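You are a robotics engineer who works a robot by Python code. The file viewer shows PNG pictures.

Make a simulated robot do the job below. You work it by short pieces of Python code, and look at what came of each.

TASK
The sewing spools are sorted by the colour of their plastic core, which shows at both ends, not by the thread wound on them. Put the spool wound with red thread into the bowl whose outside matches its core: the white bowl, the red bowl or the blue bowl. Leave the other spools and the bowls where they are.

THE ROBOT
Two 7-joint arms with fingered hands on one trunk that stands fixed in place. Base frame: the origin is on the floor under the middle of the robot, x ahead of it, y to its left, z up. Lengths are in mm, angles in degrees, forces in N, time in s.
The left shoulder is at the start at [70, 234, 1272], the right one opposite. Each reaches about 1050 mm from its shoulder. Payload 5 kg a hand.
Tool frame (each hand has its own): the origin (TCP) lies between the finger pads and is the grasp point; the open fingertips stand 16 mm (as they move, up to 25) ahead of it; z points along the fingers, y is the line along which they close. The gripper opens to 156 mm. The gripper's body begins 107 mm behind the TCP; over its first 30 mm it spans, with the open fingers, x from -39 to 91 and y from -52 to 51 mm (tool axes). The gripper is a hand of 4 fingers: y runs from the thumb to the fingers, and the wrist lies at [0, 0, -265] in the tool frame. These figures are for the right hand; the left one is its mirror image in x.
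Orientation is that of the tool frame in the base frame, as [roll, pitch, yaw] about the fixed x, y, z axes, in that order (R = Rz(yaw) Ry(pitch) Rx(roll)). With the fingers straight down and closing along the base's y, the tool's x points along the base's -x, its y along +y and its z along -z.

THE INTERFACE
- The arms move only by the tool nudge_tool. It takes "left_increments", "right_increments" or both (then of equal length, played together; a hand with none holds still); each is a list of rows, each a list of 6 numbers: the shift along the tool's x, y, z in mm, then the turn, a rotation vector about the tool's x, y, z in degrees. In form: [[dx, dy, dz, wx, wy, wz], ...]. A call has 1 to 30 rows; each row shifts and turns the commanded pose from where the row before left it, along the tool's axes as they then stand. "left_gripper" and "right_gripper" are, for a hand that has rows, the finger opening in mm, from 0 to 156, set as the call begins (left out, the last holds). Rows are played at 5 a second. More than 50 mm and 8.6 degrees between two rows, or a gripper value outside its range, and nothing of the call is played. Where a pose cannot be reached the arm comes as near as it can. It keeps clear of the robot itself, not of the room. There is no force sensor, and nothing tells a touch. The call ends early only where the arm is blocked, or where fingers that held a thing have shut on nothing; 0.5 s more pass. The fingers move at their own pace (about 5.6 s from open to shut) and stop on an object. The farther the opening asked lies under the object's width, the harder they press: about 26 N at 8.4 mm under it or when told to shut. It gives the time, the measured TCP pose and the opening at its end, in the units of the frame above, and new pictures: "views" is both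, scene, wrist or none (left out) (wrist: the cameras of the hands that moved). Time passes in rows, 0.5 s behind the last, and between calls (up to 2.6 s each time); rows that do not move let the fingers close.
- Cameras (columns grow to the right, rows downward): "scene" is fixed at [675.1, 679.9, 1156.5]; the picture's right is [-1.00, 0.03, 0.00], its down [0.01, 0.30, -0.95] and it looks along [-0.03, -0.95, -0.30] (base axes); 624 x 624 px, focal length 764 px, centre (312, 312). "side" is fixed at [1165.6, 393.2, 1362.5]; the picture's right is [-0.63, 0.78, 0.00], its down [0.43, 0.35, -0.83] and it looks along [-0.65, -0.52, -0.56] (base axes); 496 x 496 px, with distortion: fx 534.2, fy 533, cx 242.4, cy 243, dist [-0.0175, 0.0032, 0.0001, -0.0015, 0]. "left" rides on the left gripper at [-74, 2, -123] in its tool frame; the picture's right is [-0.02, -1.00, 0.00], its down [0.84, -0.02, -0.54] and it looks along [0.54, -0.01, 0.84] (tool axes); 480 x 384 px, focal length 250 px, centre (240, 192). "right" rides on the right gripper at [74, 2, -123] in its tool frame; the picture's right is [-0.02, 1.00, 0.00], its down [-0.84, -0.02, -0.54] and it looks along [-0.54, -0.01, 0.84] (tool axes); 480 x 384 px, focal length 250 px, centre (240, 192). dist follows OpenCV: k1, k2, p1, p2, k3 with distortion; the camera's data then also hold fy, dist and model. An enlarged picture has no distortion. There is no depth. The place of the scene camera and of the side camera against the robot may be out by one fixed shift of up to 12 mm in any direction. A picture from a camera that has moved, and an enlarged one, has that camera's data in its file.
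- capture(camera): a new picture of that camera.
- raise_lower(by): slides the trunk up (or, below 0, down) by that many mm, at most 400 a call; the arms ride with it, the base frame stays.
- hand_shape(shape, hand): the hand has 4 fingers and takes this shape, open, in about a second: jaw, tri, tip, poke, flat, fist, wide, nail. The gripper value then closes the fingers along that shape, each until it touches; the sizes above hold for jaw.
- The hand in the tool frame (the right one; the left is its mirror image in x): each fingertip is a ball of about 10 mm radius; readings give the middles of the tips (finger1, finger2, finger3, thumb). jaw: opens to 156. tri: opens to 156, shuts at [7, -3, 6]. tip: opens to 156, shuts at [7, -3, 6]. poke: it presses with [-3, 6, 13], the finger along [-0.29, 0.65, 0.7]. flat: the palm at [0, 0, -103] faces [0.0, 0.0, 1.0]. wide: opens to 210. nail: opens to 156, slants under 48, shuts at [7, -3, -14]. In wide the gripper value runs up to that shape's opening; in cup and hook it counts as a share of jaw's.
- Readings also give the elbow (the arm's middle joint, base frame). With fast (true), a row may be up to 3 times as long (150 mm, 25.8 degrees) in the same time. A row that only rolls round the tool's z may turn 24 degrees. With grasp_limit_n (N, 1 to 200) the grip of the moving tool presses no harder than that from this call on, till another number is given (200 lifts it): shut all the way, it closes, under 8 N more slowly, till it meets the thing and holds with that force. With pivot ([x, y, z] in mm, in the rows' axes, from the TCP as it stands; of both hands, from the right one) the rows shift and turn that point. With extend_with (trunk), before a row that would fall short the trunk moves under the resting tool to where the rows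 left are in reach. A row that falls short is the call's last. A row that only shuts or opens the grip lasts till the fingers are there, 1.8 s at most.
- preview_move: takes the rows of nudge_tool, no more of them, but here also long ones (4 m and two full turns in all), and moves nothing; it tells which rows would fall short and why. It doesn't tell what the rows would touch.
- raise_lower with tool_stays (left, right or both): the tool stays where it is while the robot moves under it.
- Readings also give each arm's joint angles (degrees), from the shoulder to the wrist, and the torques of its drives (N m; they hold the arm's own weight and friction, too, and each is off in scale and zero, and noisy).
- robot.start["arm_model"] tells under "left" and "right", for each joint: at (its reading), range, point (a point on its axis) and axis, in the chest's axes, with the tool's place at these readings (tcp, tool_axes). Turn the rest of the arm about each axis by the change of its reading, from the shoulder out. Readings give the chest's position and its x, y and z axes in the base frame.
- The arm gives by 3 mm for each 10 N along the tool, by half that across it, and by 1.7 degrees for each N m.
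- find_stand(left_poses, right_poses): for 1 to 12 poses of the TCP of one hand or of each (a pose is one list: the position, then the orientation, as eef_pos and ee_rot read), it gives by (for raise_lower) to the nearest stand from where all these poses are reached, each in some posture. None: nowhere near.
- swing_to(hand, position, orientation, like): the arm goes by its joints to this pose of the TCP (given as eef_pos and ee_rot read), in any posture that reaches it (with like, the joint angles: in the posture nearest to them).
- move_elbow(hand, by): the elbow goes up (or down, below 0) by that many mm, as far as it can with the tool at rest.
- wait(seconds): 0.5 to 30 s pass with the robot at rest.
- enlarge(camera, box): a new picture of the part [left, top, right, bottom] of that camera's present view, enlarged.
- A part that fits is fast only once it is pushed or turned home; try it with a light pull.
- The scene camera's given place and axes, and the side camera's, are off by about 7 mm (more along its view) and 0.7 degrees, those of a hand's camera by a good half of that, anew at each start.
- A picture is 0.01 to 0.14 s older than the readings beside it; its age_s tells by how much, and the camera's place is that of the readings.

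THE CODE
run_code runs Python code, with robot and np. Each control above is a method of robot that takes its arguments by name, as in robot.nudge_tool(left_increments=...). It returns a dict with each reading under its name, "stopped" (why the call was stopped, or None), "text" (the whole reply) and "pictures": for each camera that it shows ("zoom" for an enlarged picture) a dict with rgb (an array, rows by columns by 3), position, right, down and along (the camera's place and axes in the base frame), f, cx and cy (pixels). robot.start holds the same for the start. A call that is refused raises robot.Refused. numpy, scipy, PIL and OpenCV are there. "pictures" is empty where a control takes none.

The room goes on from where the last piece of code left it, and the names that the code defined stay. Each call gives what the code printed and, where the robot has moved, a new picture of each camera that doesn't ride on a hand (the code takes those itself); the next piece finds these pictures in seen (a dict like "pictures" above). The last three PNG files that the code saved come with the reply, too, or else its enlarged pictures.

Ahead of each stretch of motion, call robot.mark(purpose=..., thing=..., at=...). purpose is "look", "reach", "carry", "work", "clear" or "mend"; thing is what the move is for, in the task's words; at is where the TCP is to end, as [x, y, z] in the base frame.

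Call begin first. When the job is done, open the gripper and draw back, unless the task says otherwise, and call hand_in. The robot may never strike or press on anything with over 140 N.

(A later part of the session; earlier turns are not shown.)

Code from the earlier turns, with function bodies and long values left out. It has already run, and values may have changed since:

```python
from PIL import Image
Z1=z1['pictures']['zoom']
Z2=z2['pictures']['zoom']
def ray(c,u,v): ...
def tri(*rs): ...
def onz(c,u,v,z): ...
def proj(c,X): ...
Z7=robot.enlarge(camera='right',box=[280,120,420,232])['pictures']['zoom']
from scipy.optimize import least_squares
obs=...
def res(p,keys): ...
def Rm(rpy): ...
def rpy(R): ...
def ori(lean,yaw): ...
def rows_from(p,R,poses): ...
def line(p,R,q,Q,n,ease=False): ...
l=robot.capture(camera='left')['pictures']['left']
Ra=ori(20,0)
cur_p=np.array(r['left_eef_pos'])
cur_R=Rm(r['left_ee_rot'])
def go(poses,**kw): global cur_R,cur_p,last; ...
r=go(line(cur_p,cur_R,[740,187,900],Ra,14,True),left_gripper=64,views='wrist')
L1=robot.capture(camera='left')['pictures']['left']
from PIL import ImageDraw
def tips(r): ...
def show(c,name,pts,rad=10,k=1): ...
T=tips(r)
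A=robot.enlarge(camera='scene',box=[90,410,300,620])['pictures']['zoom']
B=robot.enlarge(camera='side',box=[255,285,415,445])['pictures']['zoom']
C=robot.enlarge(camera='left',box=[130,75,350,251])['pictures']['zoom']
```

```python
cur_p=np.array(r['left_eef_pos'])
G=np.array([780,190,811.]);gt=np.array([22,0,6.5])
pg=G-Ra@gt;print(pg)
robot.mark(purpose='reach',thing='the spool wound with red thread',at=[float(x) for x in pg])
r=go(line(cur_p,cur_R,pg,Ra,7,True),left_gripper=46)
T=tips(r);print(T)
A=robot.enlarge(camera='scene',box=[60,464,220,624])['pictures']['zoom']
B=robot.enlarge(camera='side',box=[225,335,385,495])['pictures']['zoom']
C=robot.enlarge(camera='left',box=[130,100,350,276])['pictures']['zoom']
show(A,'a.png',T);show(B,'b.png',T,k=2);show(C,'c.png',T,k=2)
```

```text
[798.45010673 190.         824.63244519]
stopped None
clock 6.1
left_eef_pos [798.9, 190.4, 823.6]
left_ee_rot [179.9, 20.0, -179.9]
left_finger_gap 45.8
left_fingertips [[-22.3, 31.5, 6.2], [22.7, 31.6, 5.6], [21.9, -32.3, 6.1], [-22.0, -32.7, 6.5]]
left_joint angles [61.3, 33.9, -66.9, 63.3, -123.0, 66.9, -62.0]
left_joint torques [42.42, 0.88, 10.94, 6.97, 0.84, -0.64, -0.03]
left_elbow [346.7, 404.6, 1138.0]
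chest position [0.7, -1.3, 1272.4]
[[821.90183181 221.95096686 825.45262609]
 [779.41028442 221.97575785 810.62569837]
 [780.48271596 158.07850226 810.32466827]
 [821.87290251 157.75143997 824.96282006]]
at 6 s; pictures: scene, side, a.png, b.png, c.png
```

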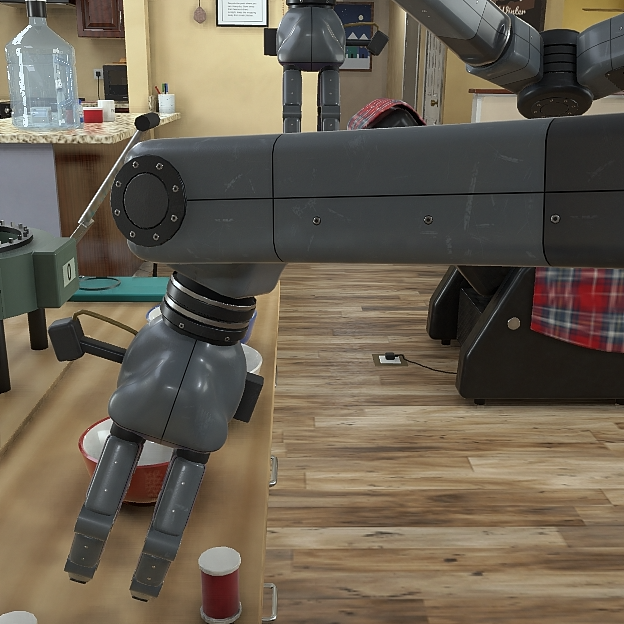

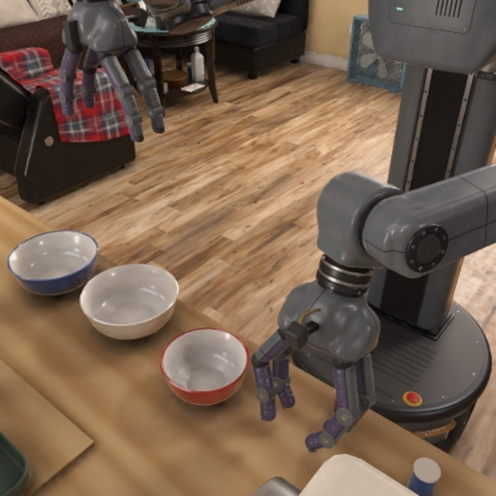

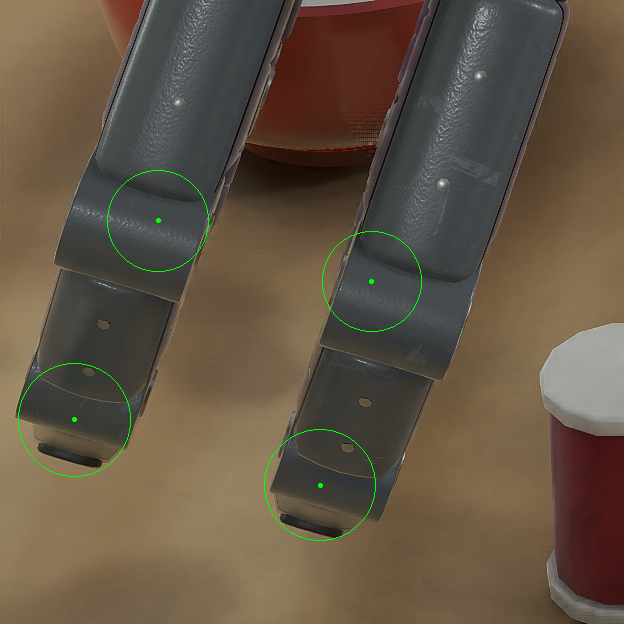

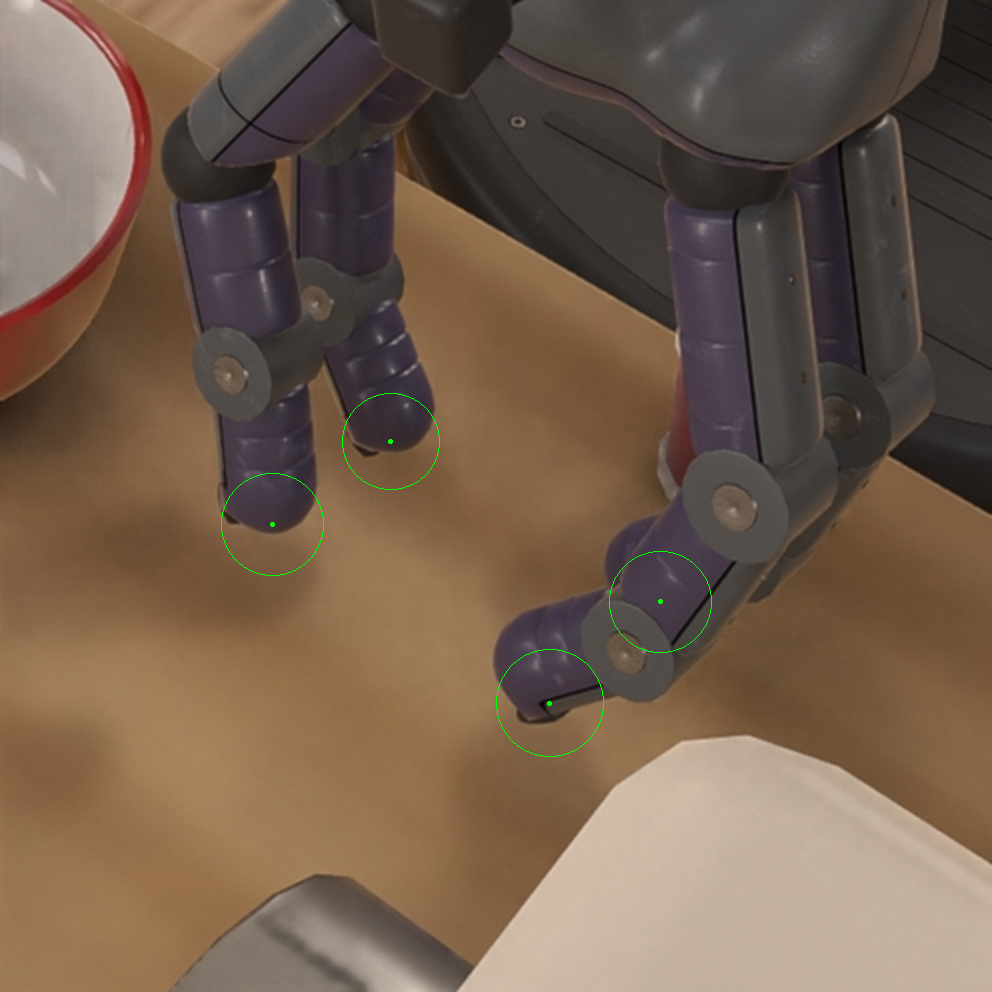

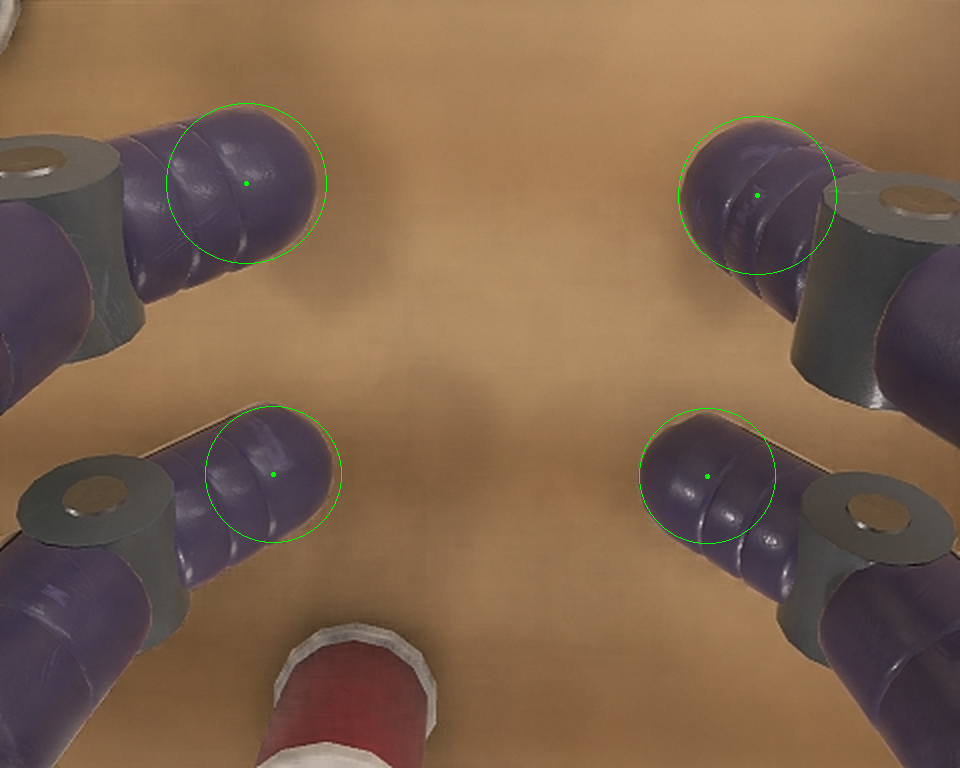

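```python
A=robot.enlarge(camera='scene',box=[170,524,270,624])['pictures']['zoom']
L2=robot.capture(camera='left')['pictures']['left']
C=robot.enlarge(camera='left',box=[145,230,270,330])['pictures']['zoom']
show(A,'a.png',[]);show(L2,'b.png',[],k=2);show(C,'c.png',[],k=2)
print(onz(seen['scene'],219.5,559,826.5))
```

```text
[725.47389719 212.14608323 826.5       ]
at 6 s; pictures: a.png, b.png, c.png
```

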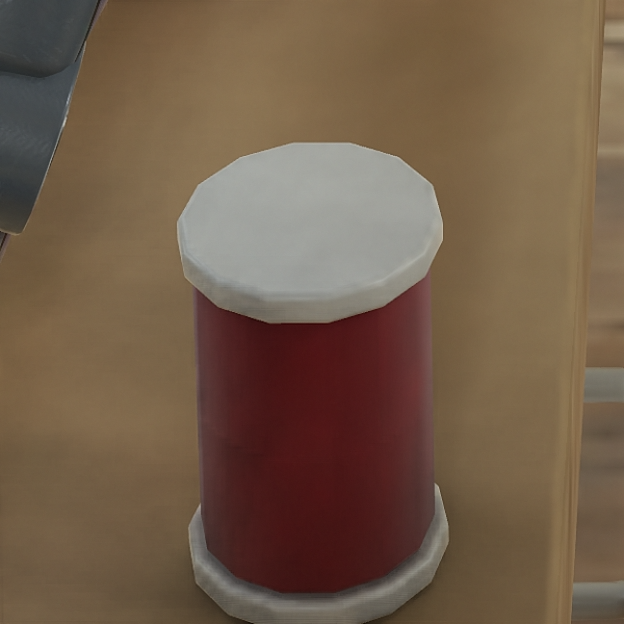

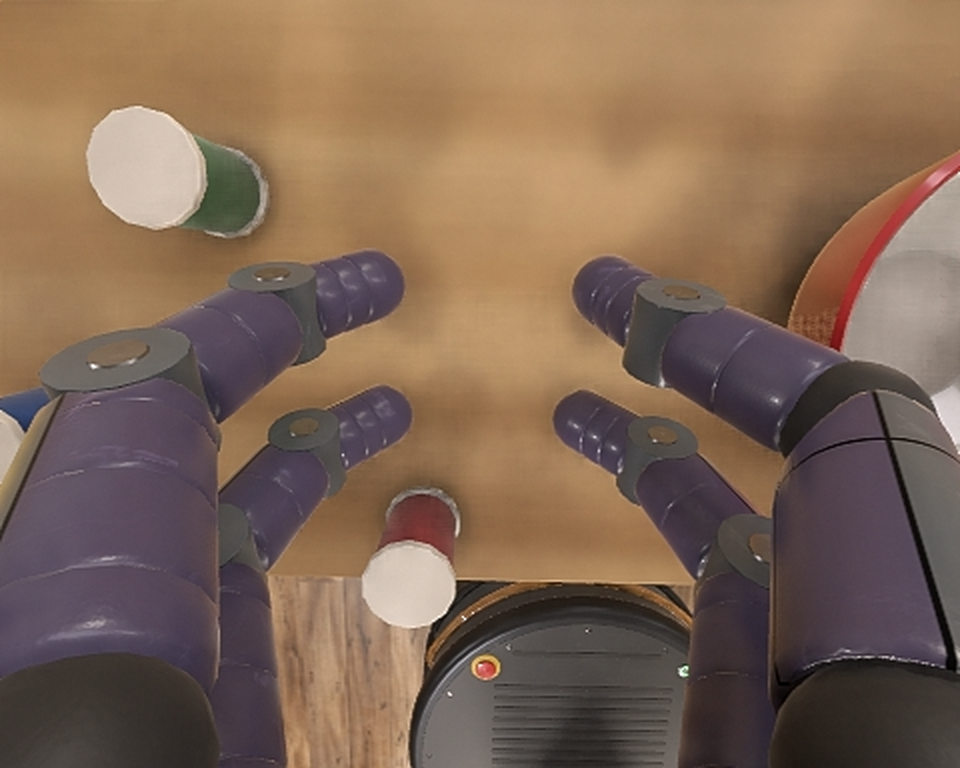

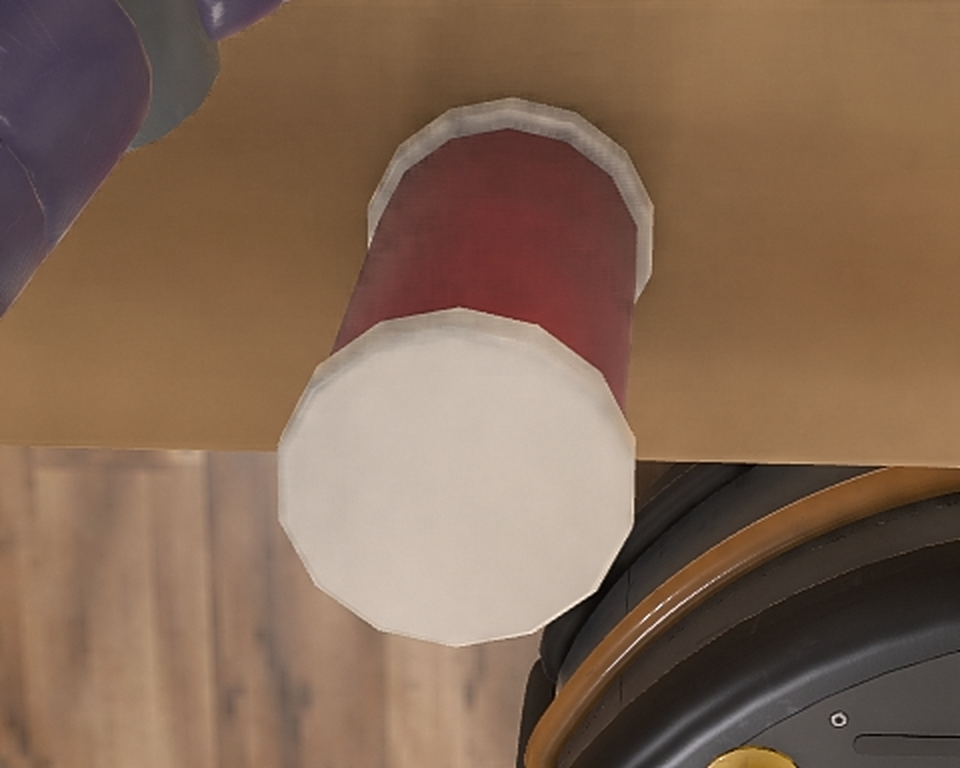

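```python
t=tri(ray(A,310,220),ray(C,457,489));print(t)
print(onz(C,457,489,825),onz(C,457,489,826.5),onz(A,310,220,826.5))
print('dia',356*((t[0]-C['position'])@C['along'])/C['f']/2)
C2=dict(C);C2['f']=C['f']*2;C2['cx']=C['cx']*2;C2['cy']=C['cy']*2
t=tri(ray(A,310,220),ray(C2,457,489));print('scaled',t)
print(onz(C2,457,489,825),onz(C2,457,489,826.5),onz(C2,510,232,783))
print('green now',onz(L2,143/2,167/2,826.5),'before',onz(L1,243/2,42/2,826.5))
print('edge',onz(L2,240,290,779))
```

```text
(array([714.54762795, 187.85028964, 831.8203281 ]), [np.float64(22.196019651724157), np.float64(22.19601965172397)])
[679.91942795 173.13209291 825.        ] [681.49765759 173.35416928 826.5       ] [725.32181234 212.4414296  826.5       ]
dia 28.678612541542847
scaled (array([726.5588247 , 212.38791428, 825.27448557]), [np.float64(1.5174309375717834), np.float64(1.5174309375716872)])
[728.04598137 212.96776756 825.        ] [729.10709188 212.76181017 826.5       ] [728.59751469 212.99935247 783.        ]
green now [850.01723671 279.85758488 826.5       ] before [849.34192412 280.52603525 826.5       ]
edge [699.54554533 189.54877359 779.        ]
at 6 s; pictures: none, as the robot has not moved
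```

```python
base=cur_p.copy()
path=[(base+np.array([dx,dy,0.]),Ra) for dx,dy in [(-2,6),(-6,14),(-13,20.5),(-23,23),(-35,23),(-45,23),(-51.5,23)]]
robot.mark(purpose='reach',thing='the spool wound with red thread',at=[float(x) for x in path[-1][0]])
r=go(path)
T=tips(r);print(T)
A=robot.enlarge(camera='scene',box=[140,474,290,624])['pictures']['zoom']
B=robot.enlarge(camera='side',box=[265,325,425,485])['pictures']['zoom']
C=robot.enlarge(camera='left',box=[130,100,350,276])['pictures']['zoom']
show(A,'a.png',T);show(B,'b.png',T,k=2);show(C,'c.png',list(T)+[(T[1]+T[2])/2],k=2)
```

```text
stopped None
clock 7.8
left_eef_pos [745.8, 214.3, 825.0]
left_ee_rot [179.8, 20.2, -179.9]
left_finger_gap 45.8
left_fingertips [[-22.3, 31.5, 6.2], [22.7, 31.6, 5.6], [21.9, -32.3, 6.1], [-22.0, -32.7, 6.5]]
left_joint angles [58.2, 43.5, -67.3, 77.1, -122.8, 67.5, -57.2]
left_joint torques [39.69, 1.74, 12.16, 6.04, 0.91, -0.36, -0.06]
left_elbow [311.2, 453.5, 1137.8]
chest position [0.3, -1.3, 1272.4]
[[768.7762124  245.86159924 826.98472103]
 [726.33662195 245.88543325 812.00972206]
 [727.44860531 181.98941133 811.60738363]
 [768.78768231 181.6629598  826.38926926]]
at 8 s; pictures: scene, side, a.png, b.png, c.png
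```

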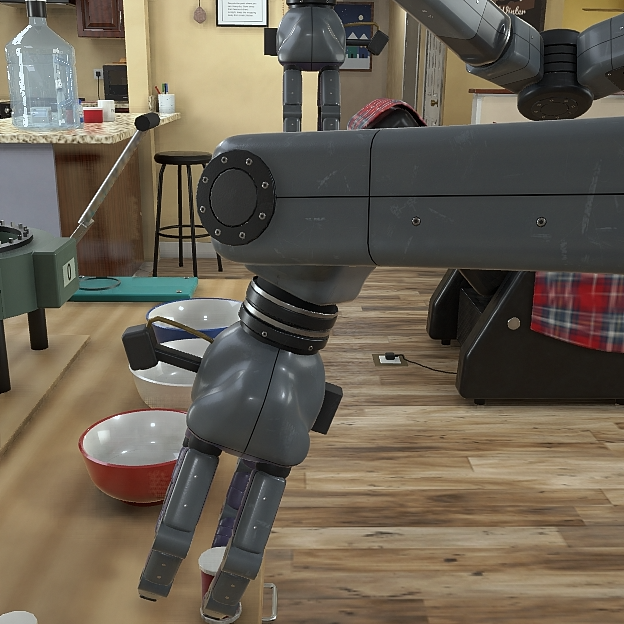

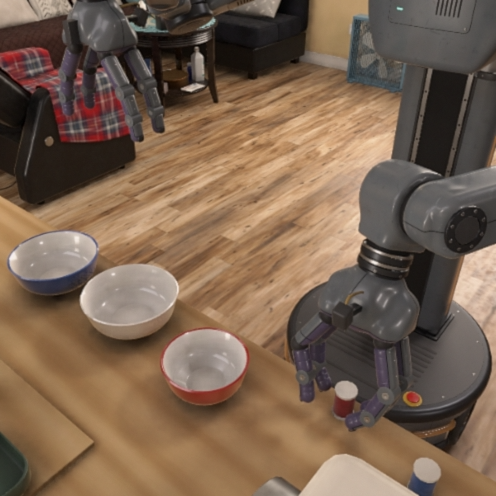

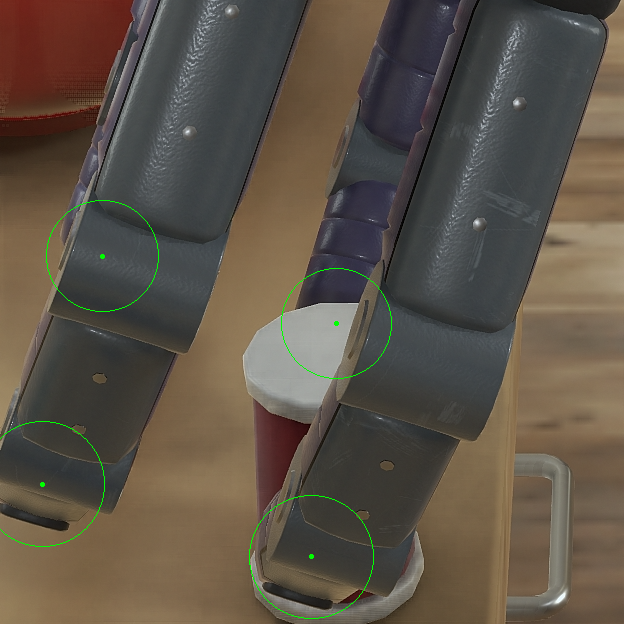

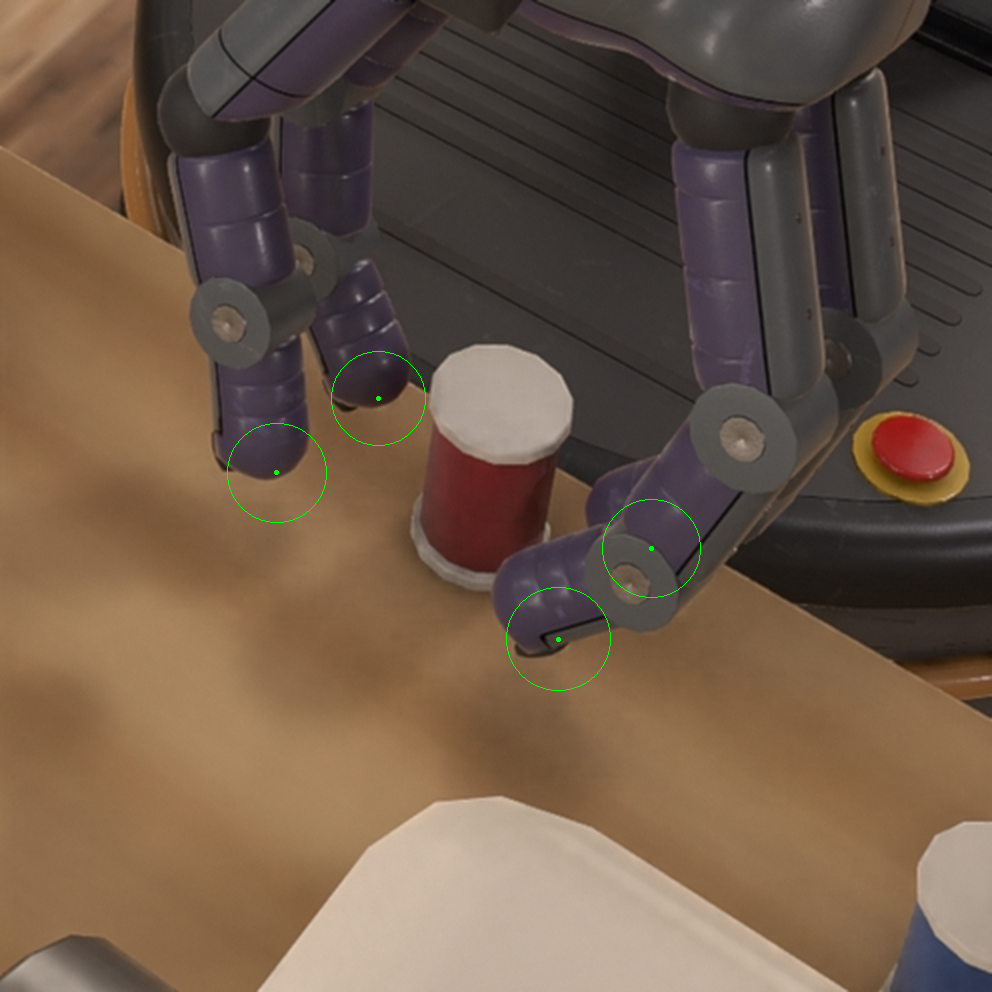

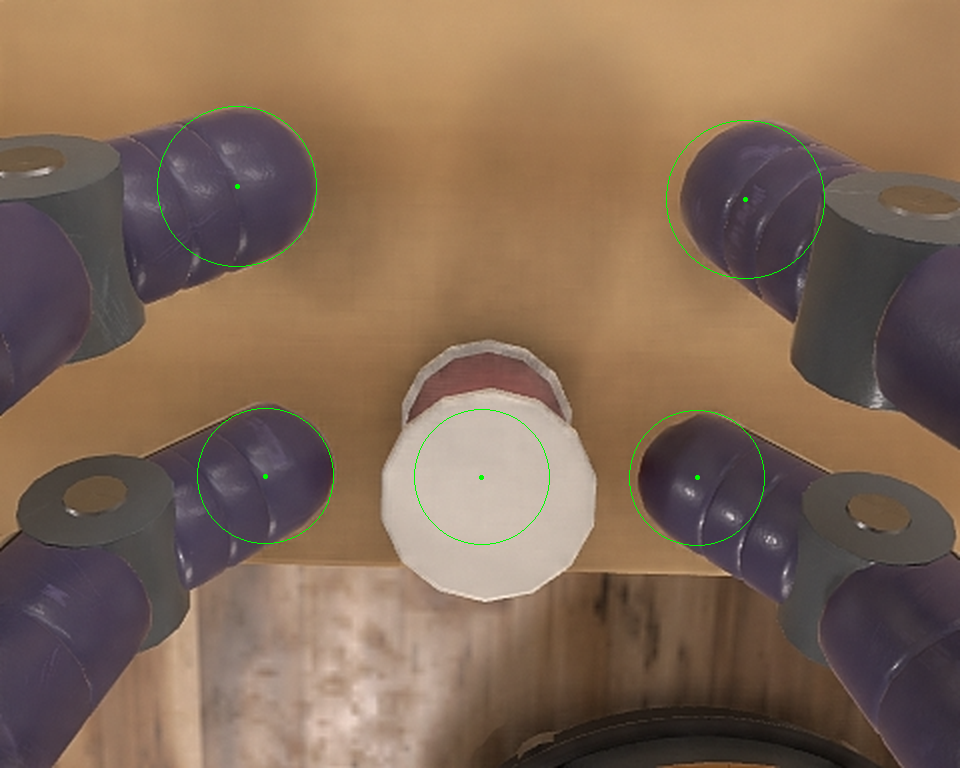

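```python
robot.mark(purpose='reach',thing='the spool wound with red thread',at=[float(x) for x in cur_p])
r=go([(cur_p,cur_R)],left_gripper=18,grasp_limit_n=10)
T=tips(r);print(T)
B=robot.enlarge(camera='side',box=[285,345,405,465])['pictures']['zoom']
C=robot.enlarge(camera='left',box=[130,100,350,276])['pictures']['zoom']
show(B,'b.png',[],k=2);show(C,'c.png',list(T),k=2)
```

```text
stopped None
clock 13.0
left_eef_pos [746.3, 214.2, 824.7]
left_ee_rot [179.9, 20.0, -180.0]
left_finger_gap 24.5
left_fingertips [[-21.5, 9.3, 1.0], [21.7, 21.7, 5.9], [22.2, -22.1, 5.4], [-21.8, -13.7, 1.5]]
left_joint angles [58.2, 43.4, -67.3, 76.9, -122.7, 67.6, -57.4]
left_joint torques [39.44, 2.2, 12.09, 6.27, 0.88, -0.43, 0.01]
left_elbow [310.7, 454.3, 1136.4]
chest position [0.6, -1.3, 1272.4]
[[766.83985945 223.50173116 831.12899456]
 [727.91363236 235.91026439 811.76957444]
 [727.2989221  192.10945843 811.9965748 ]
 [767.30650661 200.50263886 830.72403335]]
at 13 s; pictures: scene, side, b.png, c.png
```

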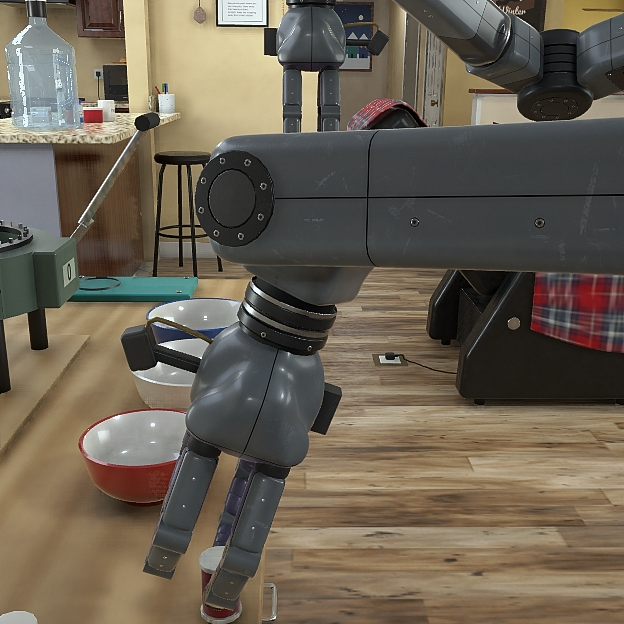

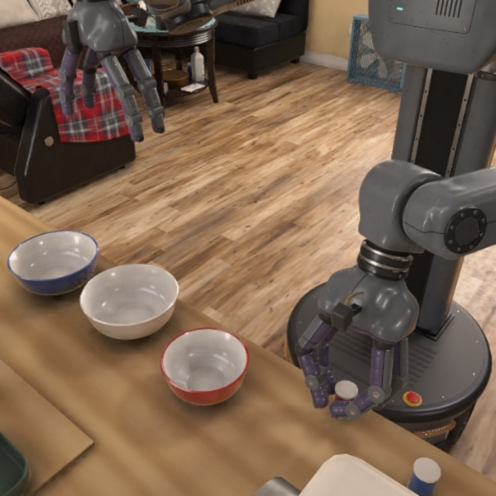

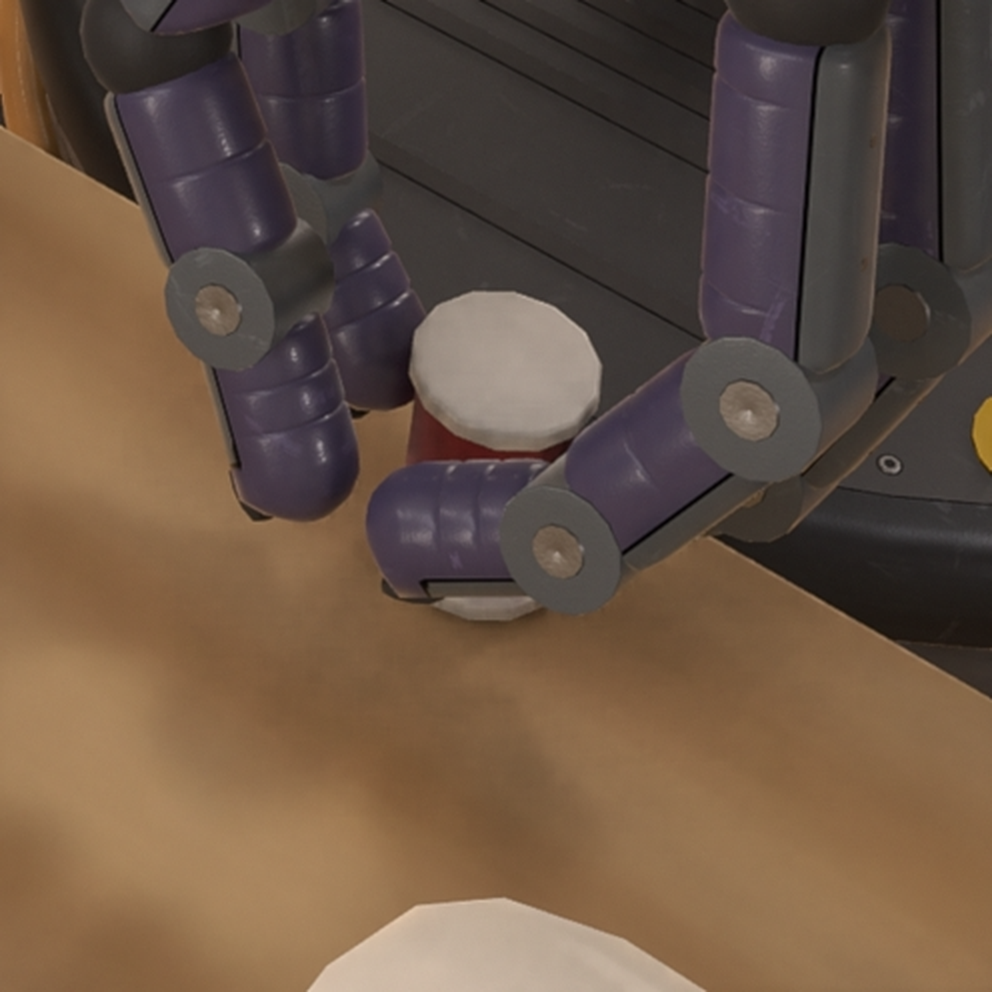

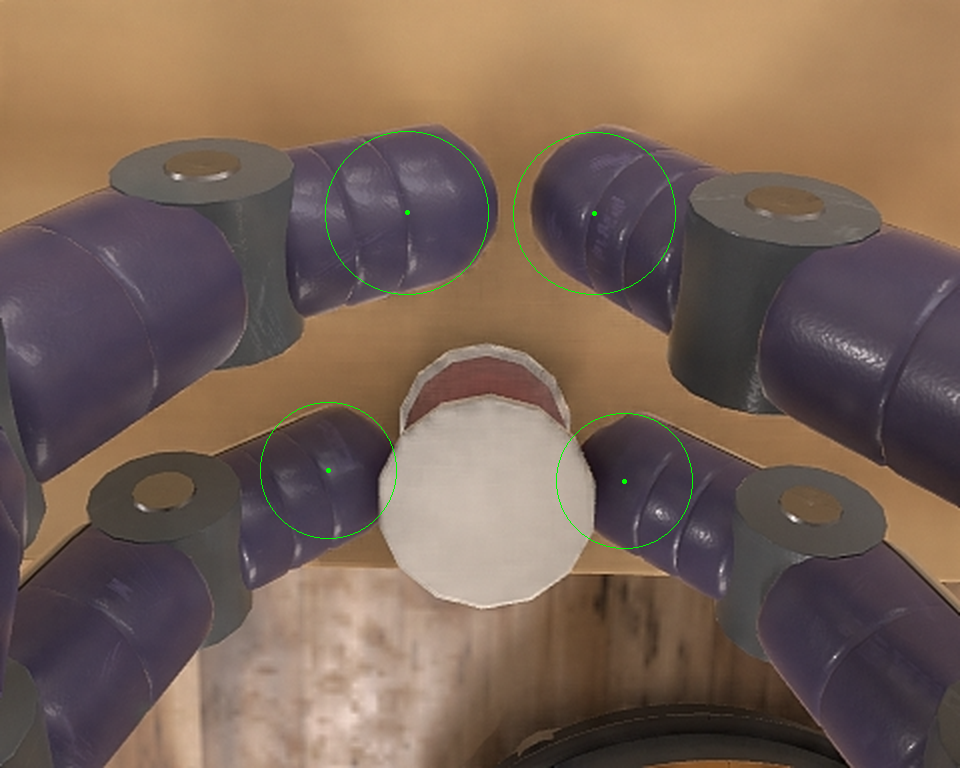

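```python
from scipy.interpolate import PchipInterpolator
G0=cur_p+cur_R@gt
W=np.array([G0,G0+[2,0,30],[742,198,888],[762,120,915],[775,-20,918],[780,-112,908],[780,-138,885]])
s=np.r_[0,np.cumsum(np.linalg.norm(np.diff(W,axis=0),axis=1))];f=PchipInterpolator(s,W)
n=22;path=[]
for i in range(1,n+1):
    t=i/n;u=0.25*t+0.75*(3*t*t-2*t**3);g=f(min(u,1)*s[-1])
    R=ori(20,-25*np.clip((G0[1]-g[1])/(G0[1]+138),0,1));path.append((g-R@gt,R))
pv=robot.preview_move(left_increments=rows_from(cur_p,cur_R,path));print(pv['text'])
if 'every row is in reach' in pv['text']:
    robot.mark(purpose='carry',thing='the spool wound with red thread, to the white bowl',at=[float(x) for x in path[-1][0]])
    r=go(path)
    T=tips(r);print(T)
    A=robot.enlarge(camera='scene',box=[100,240,300,440])['pictures']['zoom']
    B=robot.enlarge(camera='side',box=[50,190,210,350])['pictures']['zoom']
    L3=robot.capture(camera='left')['pictures']['left']
    show(A,'a.png',T);show(B,'b.png',T,k=2);show(L3,'c.png',[[780,-138,792]],rad=15,k=2)
```

```text
every row is in reach
left fingertips at the last pose, as now bent (base frame): [[819.0, -146.0, 906.0], [789.0, -117.0, 886.0], [770.0, -157.0, 886.0], [810.0, -167.0, 905.0]]
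stopped None
clock 20.3
left_eef_pos [796.1, -143.4, 898.9]
left_ee_rot [-179.8, 19.8, 155.2]
left_finger_gap 24.5
left_fingertips [[-21.5, 9.3, 1.0], [21.7, 21.7, 5.9], [22.2, -22.1, 5.4], [-21.8, -13.7, 1.5]]
left_joint angles [72.0, -3.0, -68.6, 38.3, -123.1, 69.8, -75.7]
left_joint torques [46.9, -4.08, 7.64, 8.65, 1.17, -0.74, -0.03]
left_elbow [408.2, 182.3, 1175.7]
chest position [0.6, -1.3, 1272.5]
[[ 818.68026857 -143.59265512  905.21144638]
 [ 788.49674427 -116.00509873  885.92695539]
 [ 769.49776986 -155.47383341  886.37187571]
 [ 809.41749134 -164.65102511  904.91816884]]
at 21 s; pictures: scene, side, a.png, b.png, c.png
```

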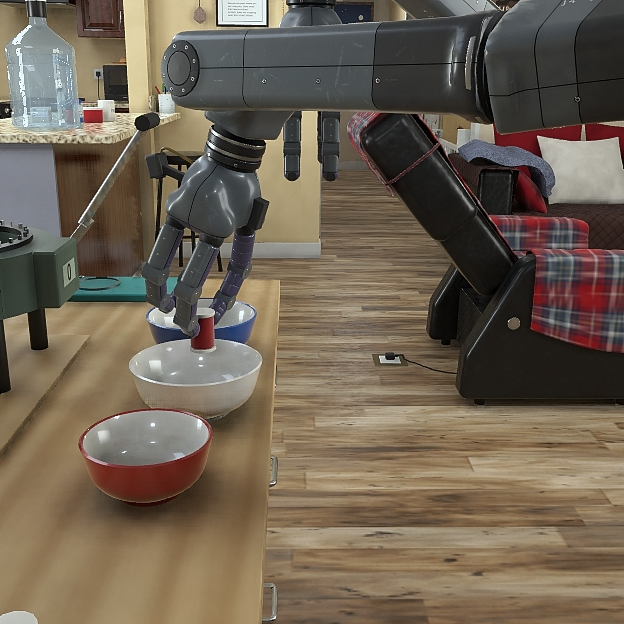

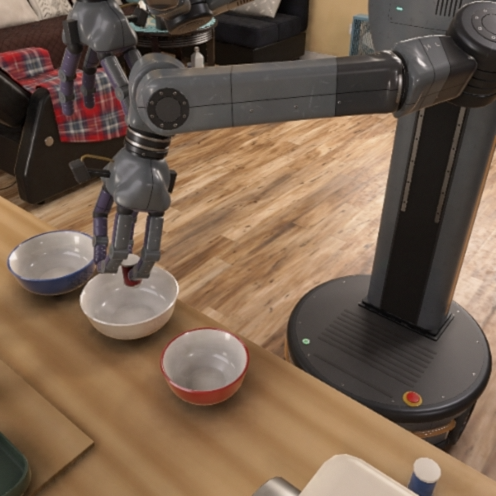

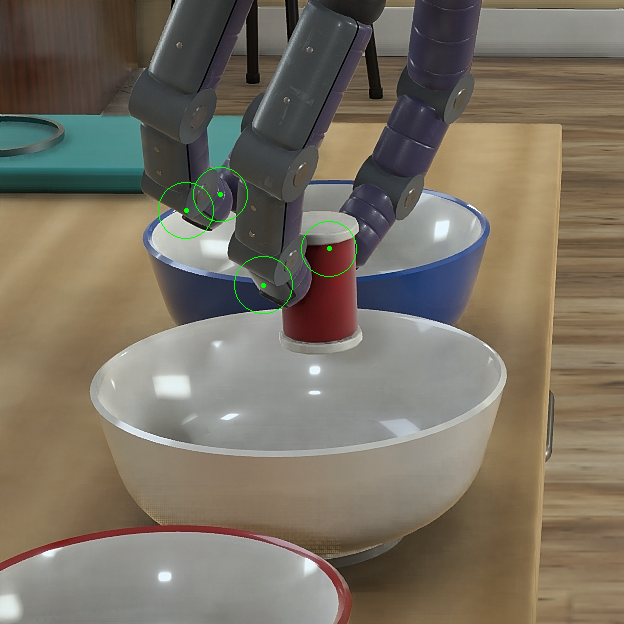

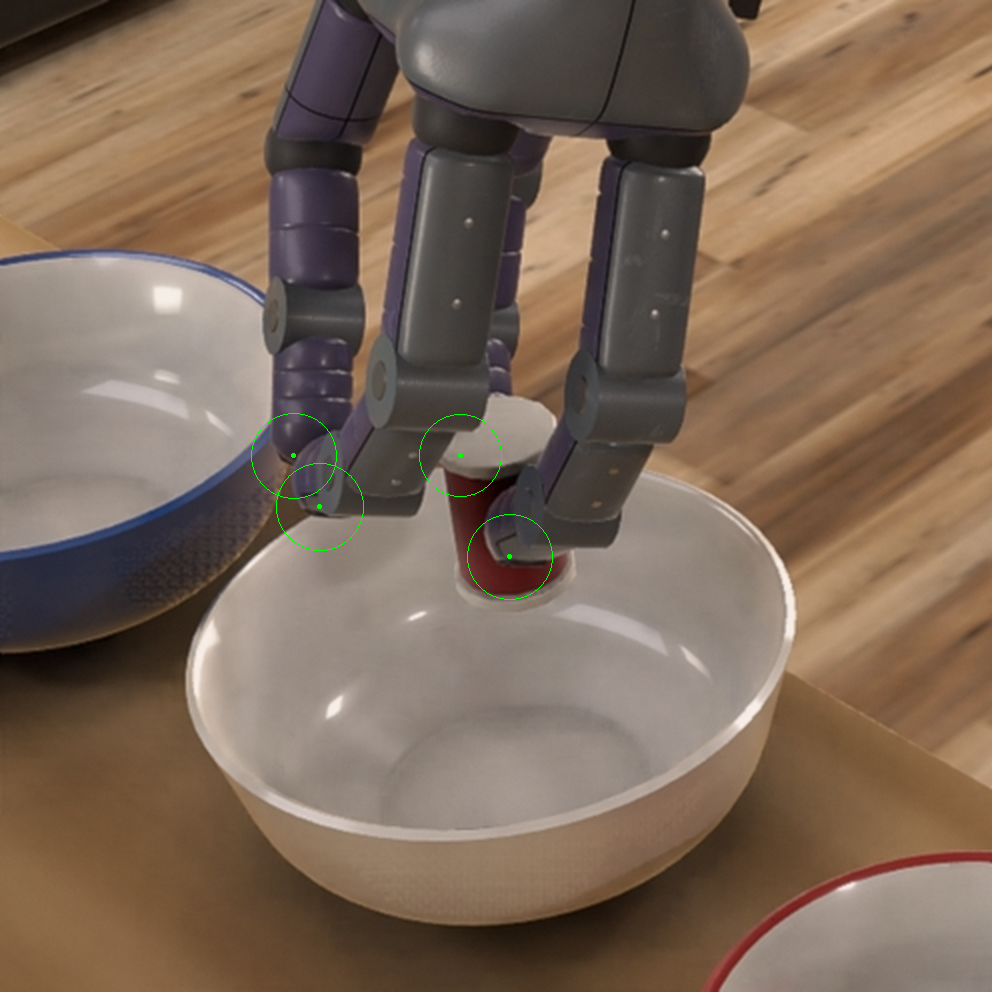

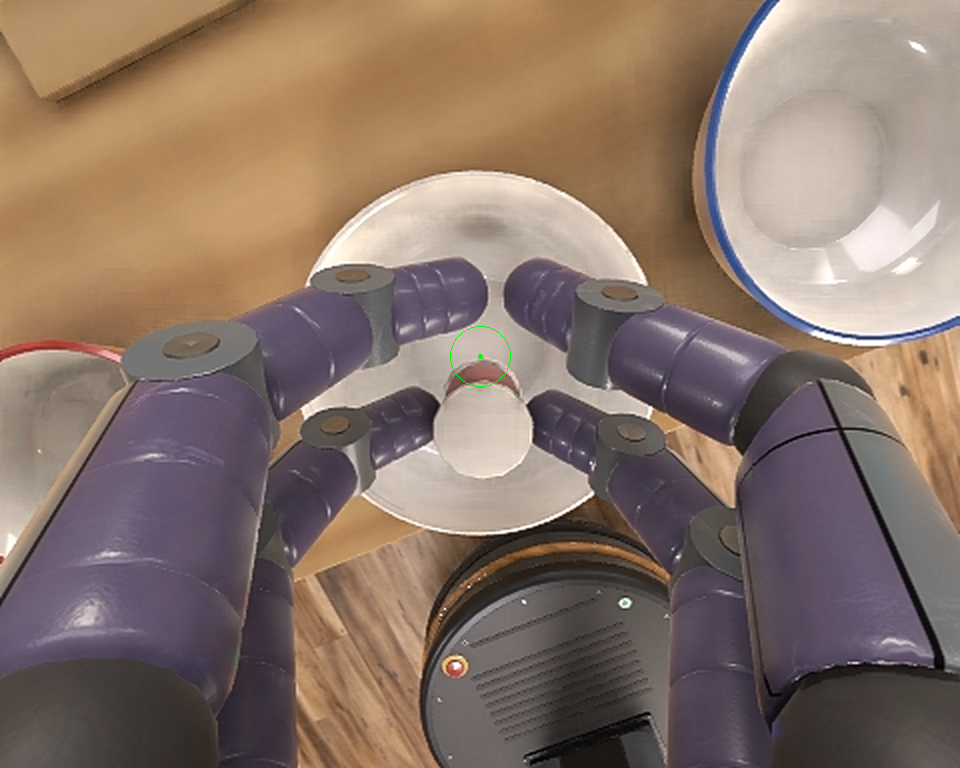

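```python
obs['left']=(L3,[(u/2,v/2) for u,v in [(478,170),(476,535),(330,241),(620,240),(380,508),(570,509)]])
for keys in (['left','right'],['left','scene'],list(obs)):
    s=least_squares(res,[775,-120,835,70],args=(keys,));print(keys,s.x.round(1),np.abs(s.fun).max().round(1))
s=least_squares(lambda p:res([p[0],p[1],842,p[2]],['left']),[775,-120,70]);print(s.x)
print('spool foot',tri(ray(A,321,339),ray(B,516/2,578/2)))
print('spool top',tri(ray(A,318,224),ray(B,497/2,432/2)))
obs['fr']=(Z7,[(121,178),(135,133),(200,97),(245,110),(260,145),(235,195),(165,220),(130,203)])
obs['fs']=(B,[(u/2,v/2) for u,v in [(383,800),(420,740),(530,703),(610,722),(648,770)]])
s=least_squares(res,[779,-139,792,30],args=(['fr','fs'],));print('floor',s.x,np.abs(s.fun).max())
Rr=robot.enlarge(camera='right',box=[280,120,420,232])['pictures']['zoom']
show(Rr,'c.png',[],k=2)
B2=robot.enlarge(camera='side',box=[155,315,255,415])['pictures']['zoom'];show(B2,'b.png',[],k=2)
A2=robot.enlarge(camera='scene',box=[120,290,270,440])['pictures']['zoom']
im=Image.fromarray(A2['rgb']).resize((1248,1248),Image.LANCZOS);d=ImageDraw.Draw(im)
for z,rr in ((780,36),(787,36),(842.4,74.6)):
    d.line([tuple(2*proj(A2,[778.3+rr*np.cos(a),-140.8+rr*np.sin(a),z])) for a in np.linspace(0,2*np.pi,60)],fill=(0,255,0))
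im.save('a.png')
```

```text
['left', 'right'] [ 784.1 -136.9  838.1   76.3] 4.1
['left', 'scene'] [ 782.3 -139.6  842.6   74.8] 3.3
['scene', 'side', 'right', 'left'] [ 780.7 -139.6  843.1   74.6] 5.1
[ 784.71349468 -137.54150549   74.49316254]
spool foot (array([ 771.62749277, -137.49989267,  858.12862417]), [np.float64(0.3454870721027076), np.float64(0.3454870721027629)])
spool top (array([ 770.85283647, -137.73305145,  901.81197882]), [np.float64(0.37050647068061043), np.float64(0.37050647068088777)])
floor [ 780.80483956 -138.50368429  794.90242737   33.9390802 ] 1.043081794222374
at 24 s; pictures: c.png, b.png, a.png
```

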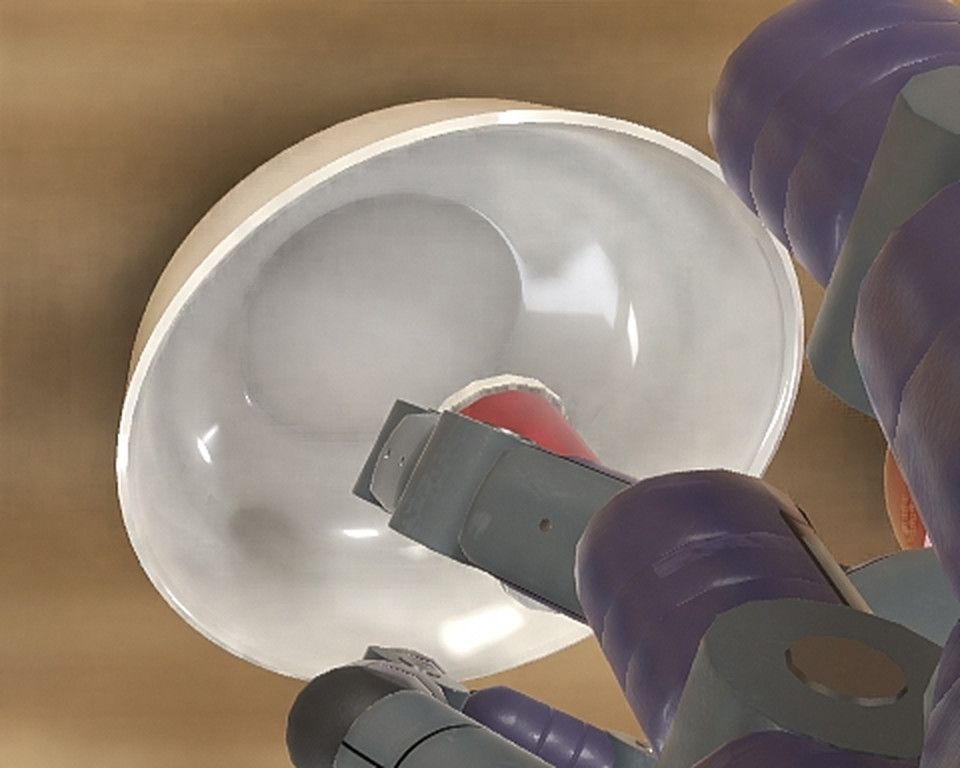

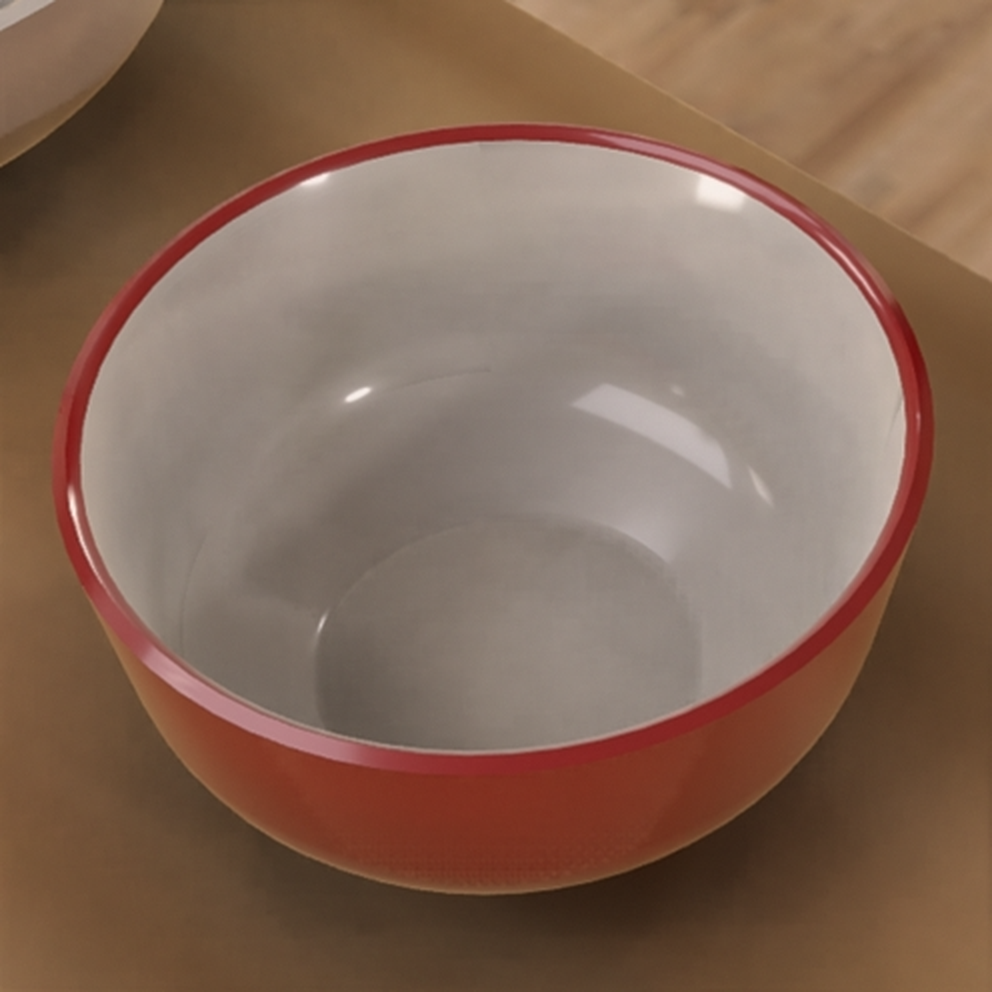

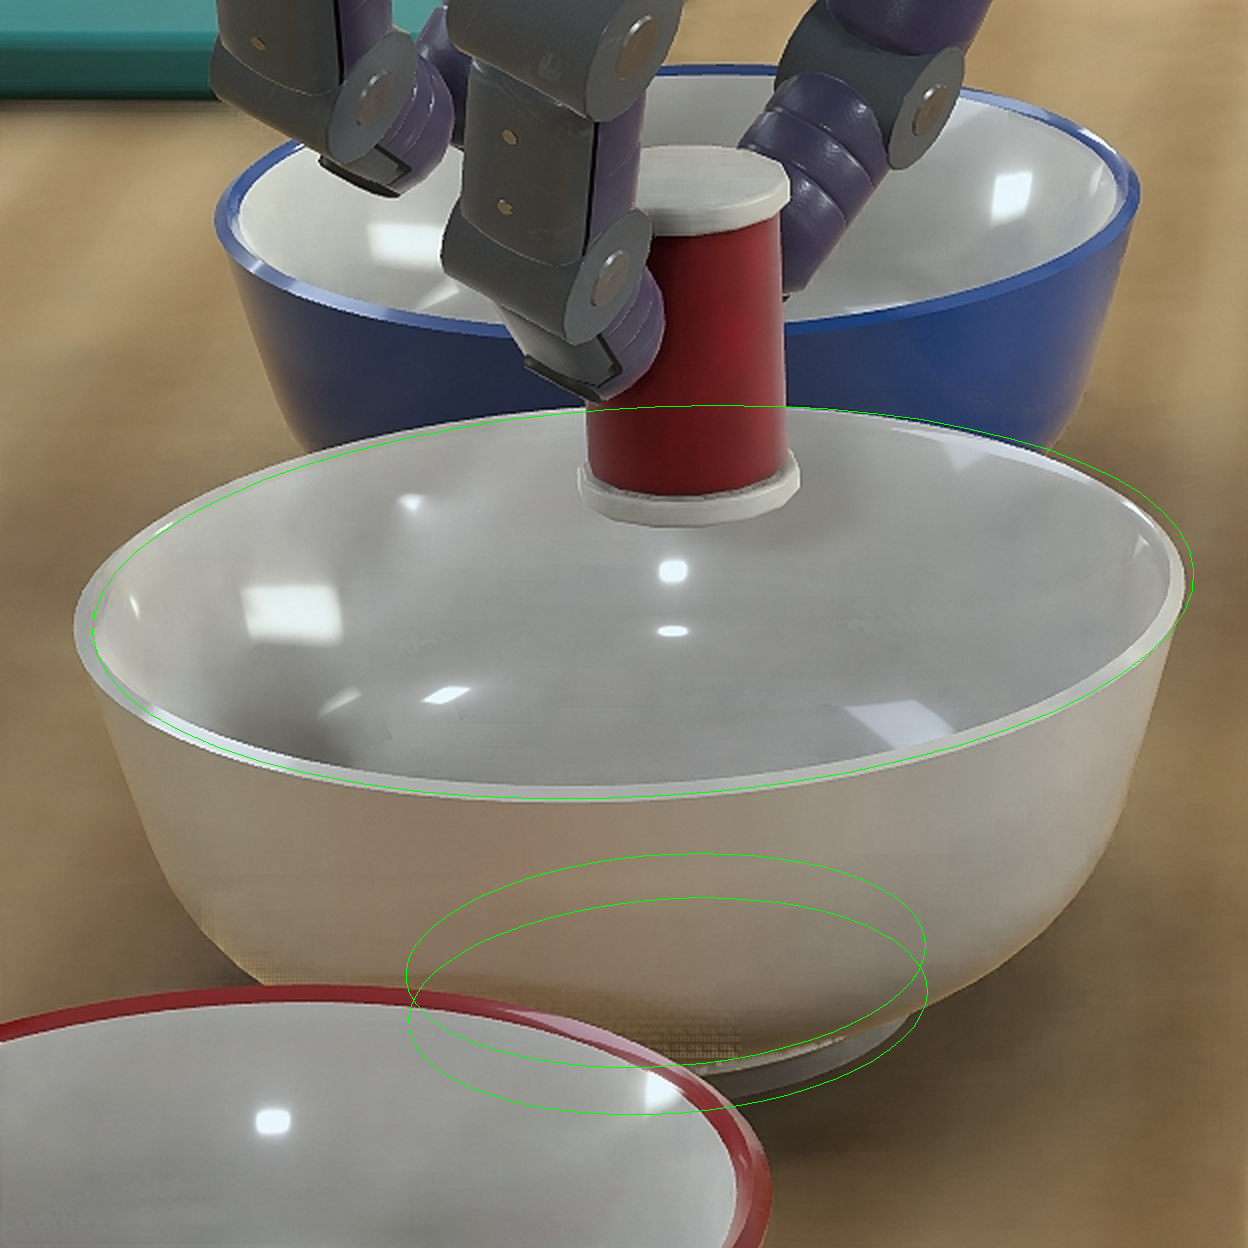

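```python
pp=cur_p+np.array([4.5,-2.5,-63.5])
robot.mark(purpose='carry',thing='the spool wound with red thread, into the white bowl',at=[float(x) for x in pp])
r=go([(cur_p+(pp-cur_p)*t,cur_R) for t in (0.15,0.38,0.6,0.78,0.9,0.965,1)])
T=tips(r);print(T)
A=robot.enlarge(camera='scene',box=[120,290,270,440])['pictures']['zoom']
B=robot.enlarge(camera='side',box=[70,230,190,350])['pictures']['zoom']
Rr=robot.enlarge(camera='right',box=[280,120,420,232])['pictures']['zoom']
show(A,'a.png',[]);show(B,'b.png',[],k=2);show(Rr,'c.png',[],k=2)
```

```text
stopped None
clock 25.8
left_eef_pos [801.2, -146.9, 833.7]
left_ee_rot [-179.9, 19.7, 155.2]
left_finger_gap 24.5
left_fingertips [[-21.5, 9.3, 1.0], [21.7, 21.7, 5.9], [22.2, -22.1, 5.4], [-21.8, -13.7, 1.5]]
left_joint angles [69.3, -8.0, -69.2, 27.5, -123.5, 62.6, -80.0]
left_joint torques [46.83, -5.48, 6.56, 8.26, 1.16, -0.8, -0.06]
left_elbow [392.7, 151.4, 1163.2]
chest position [0.6, -1.5, 1272.5]
[[ 823.78602412 -147.09334512  839.99079742]
 [ 793.56899513 -119.48082406  820.79470824]
 [ 774.59366869 -158.96166742  821.16886624]
 [ 814.53538819 -168.15647962  839.65898447]]
at 26 s; pictures: scene, side, a.png, b.png, c.png
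```

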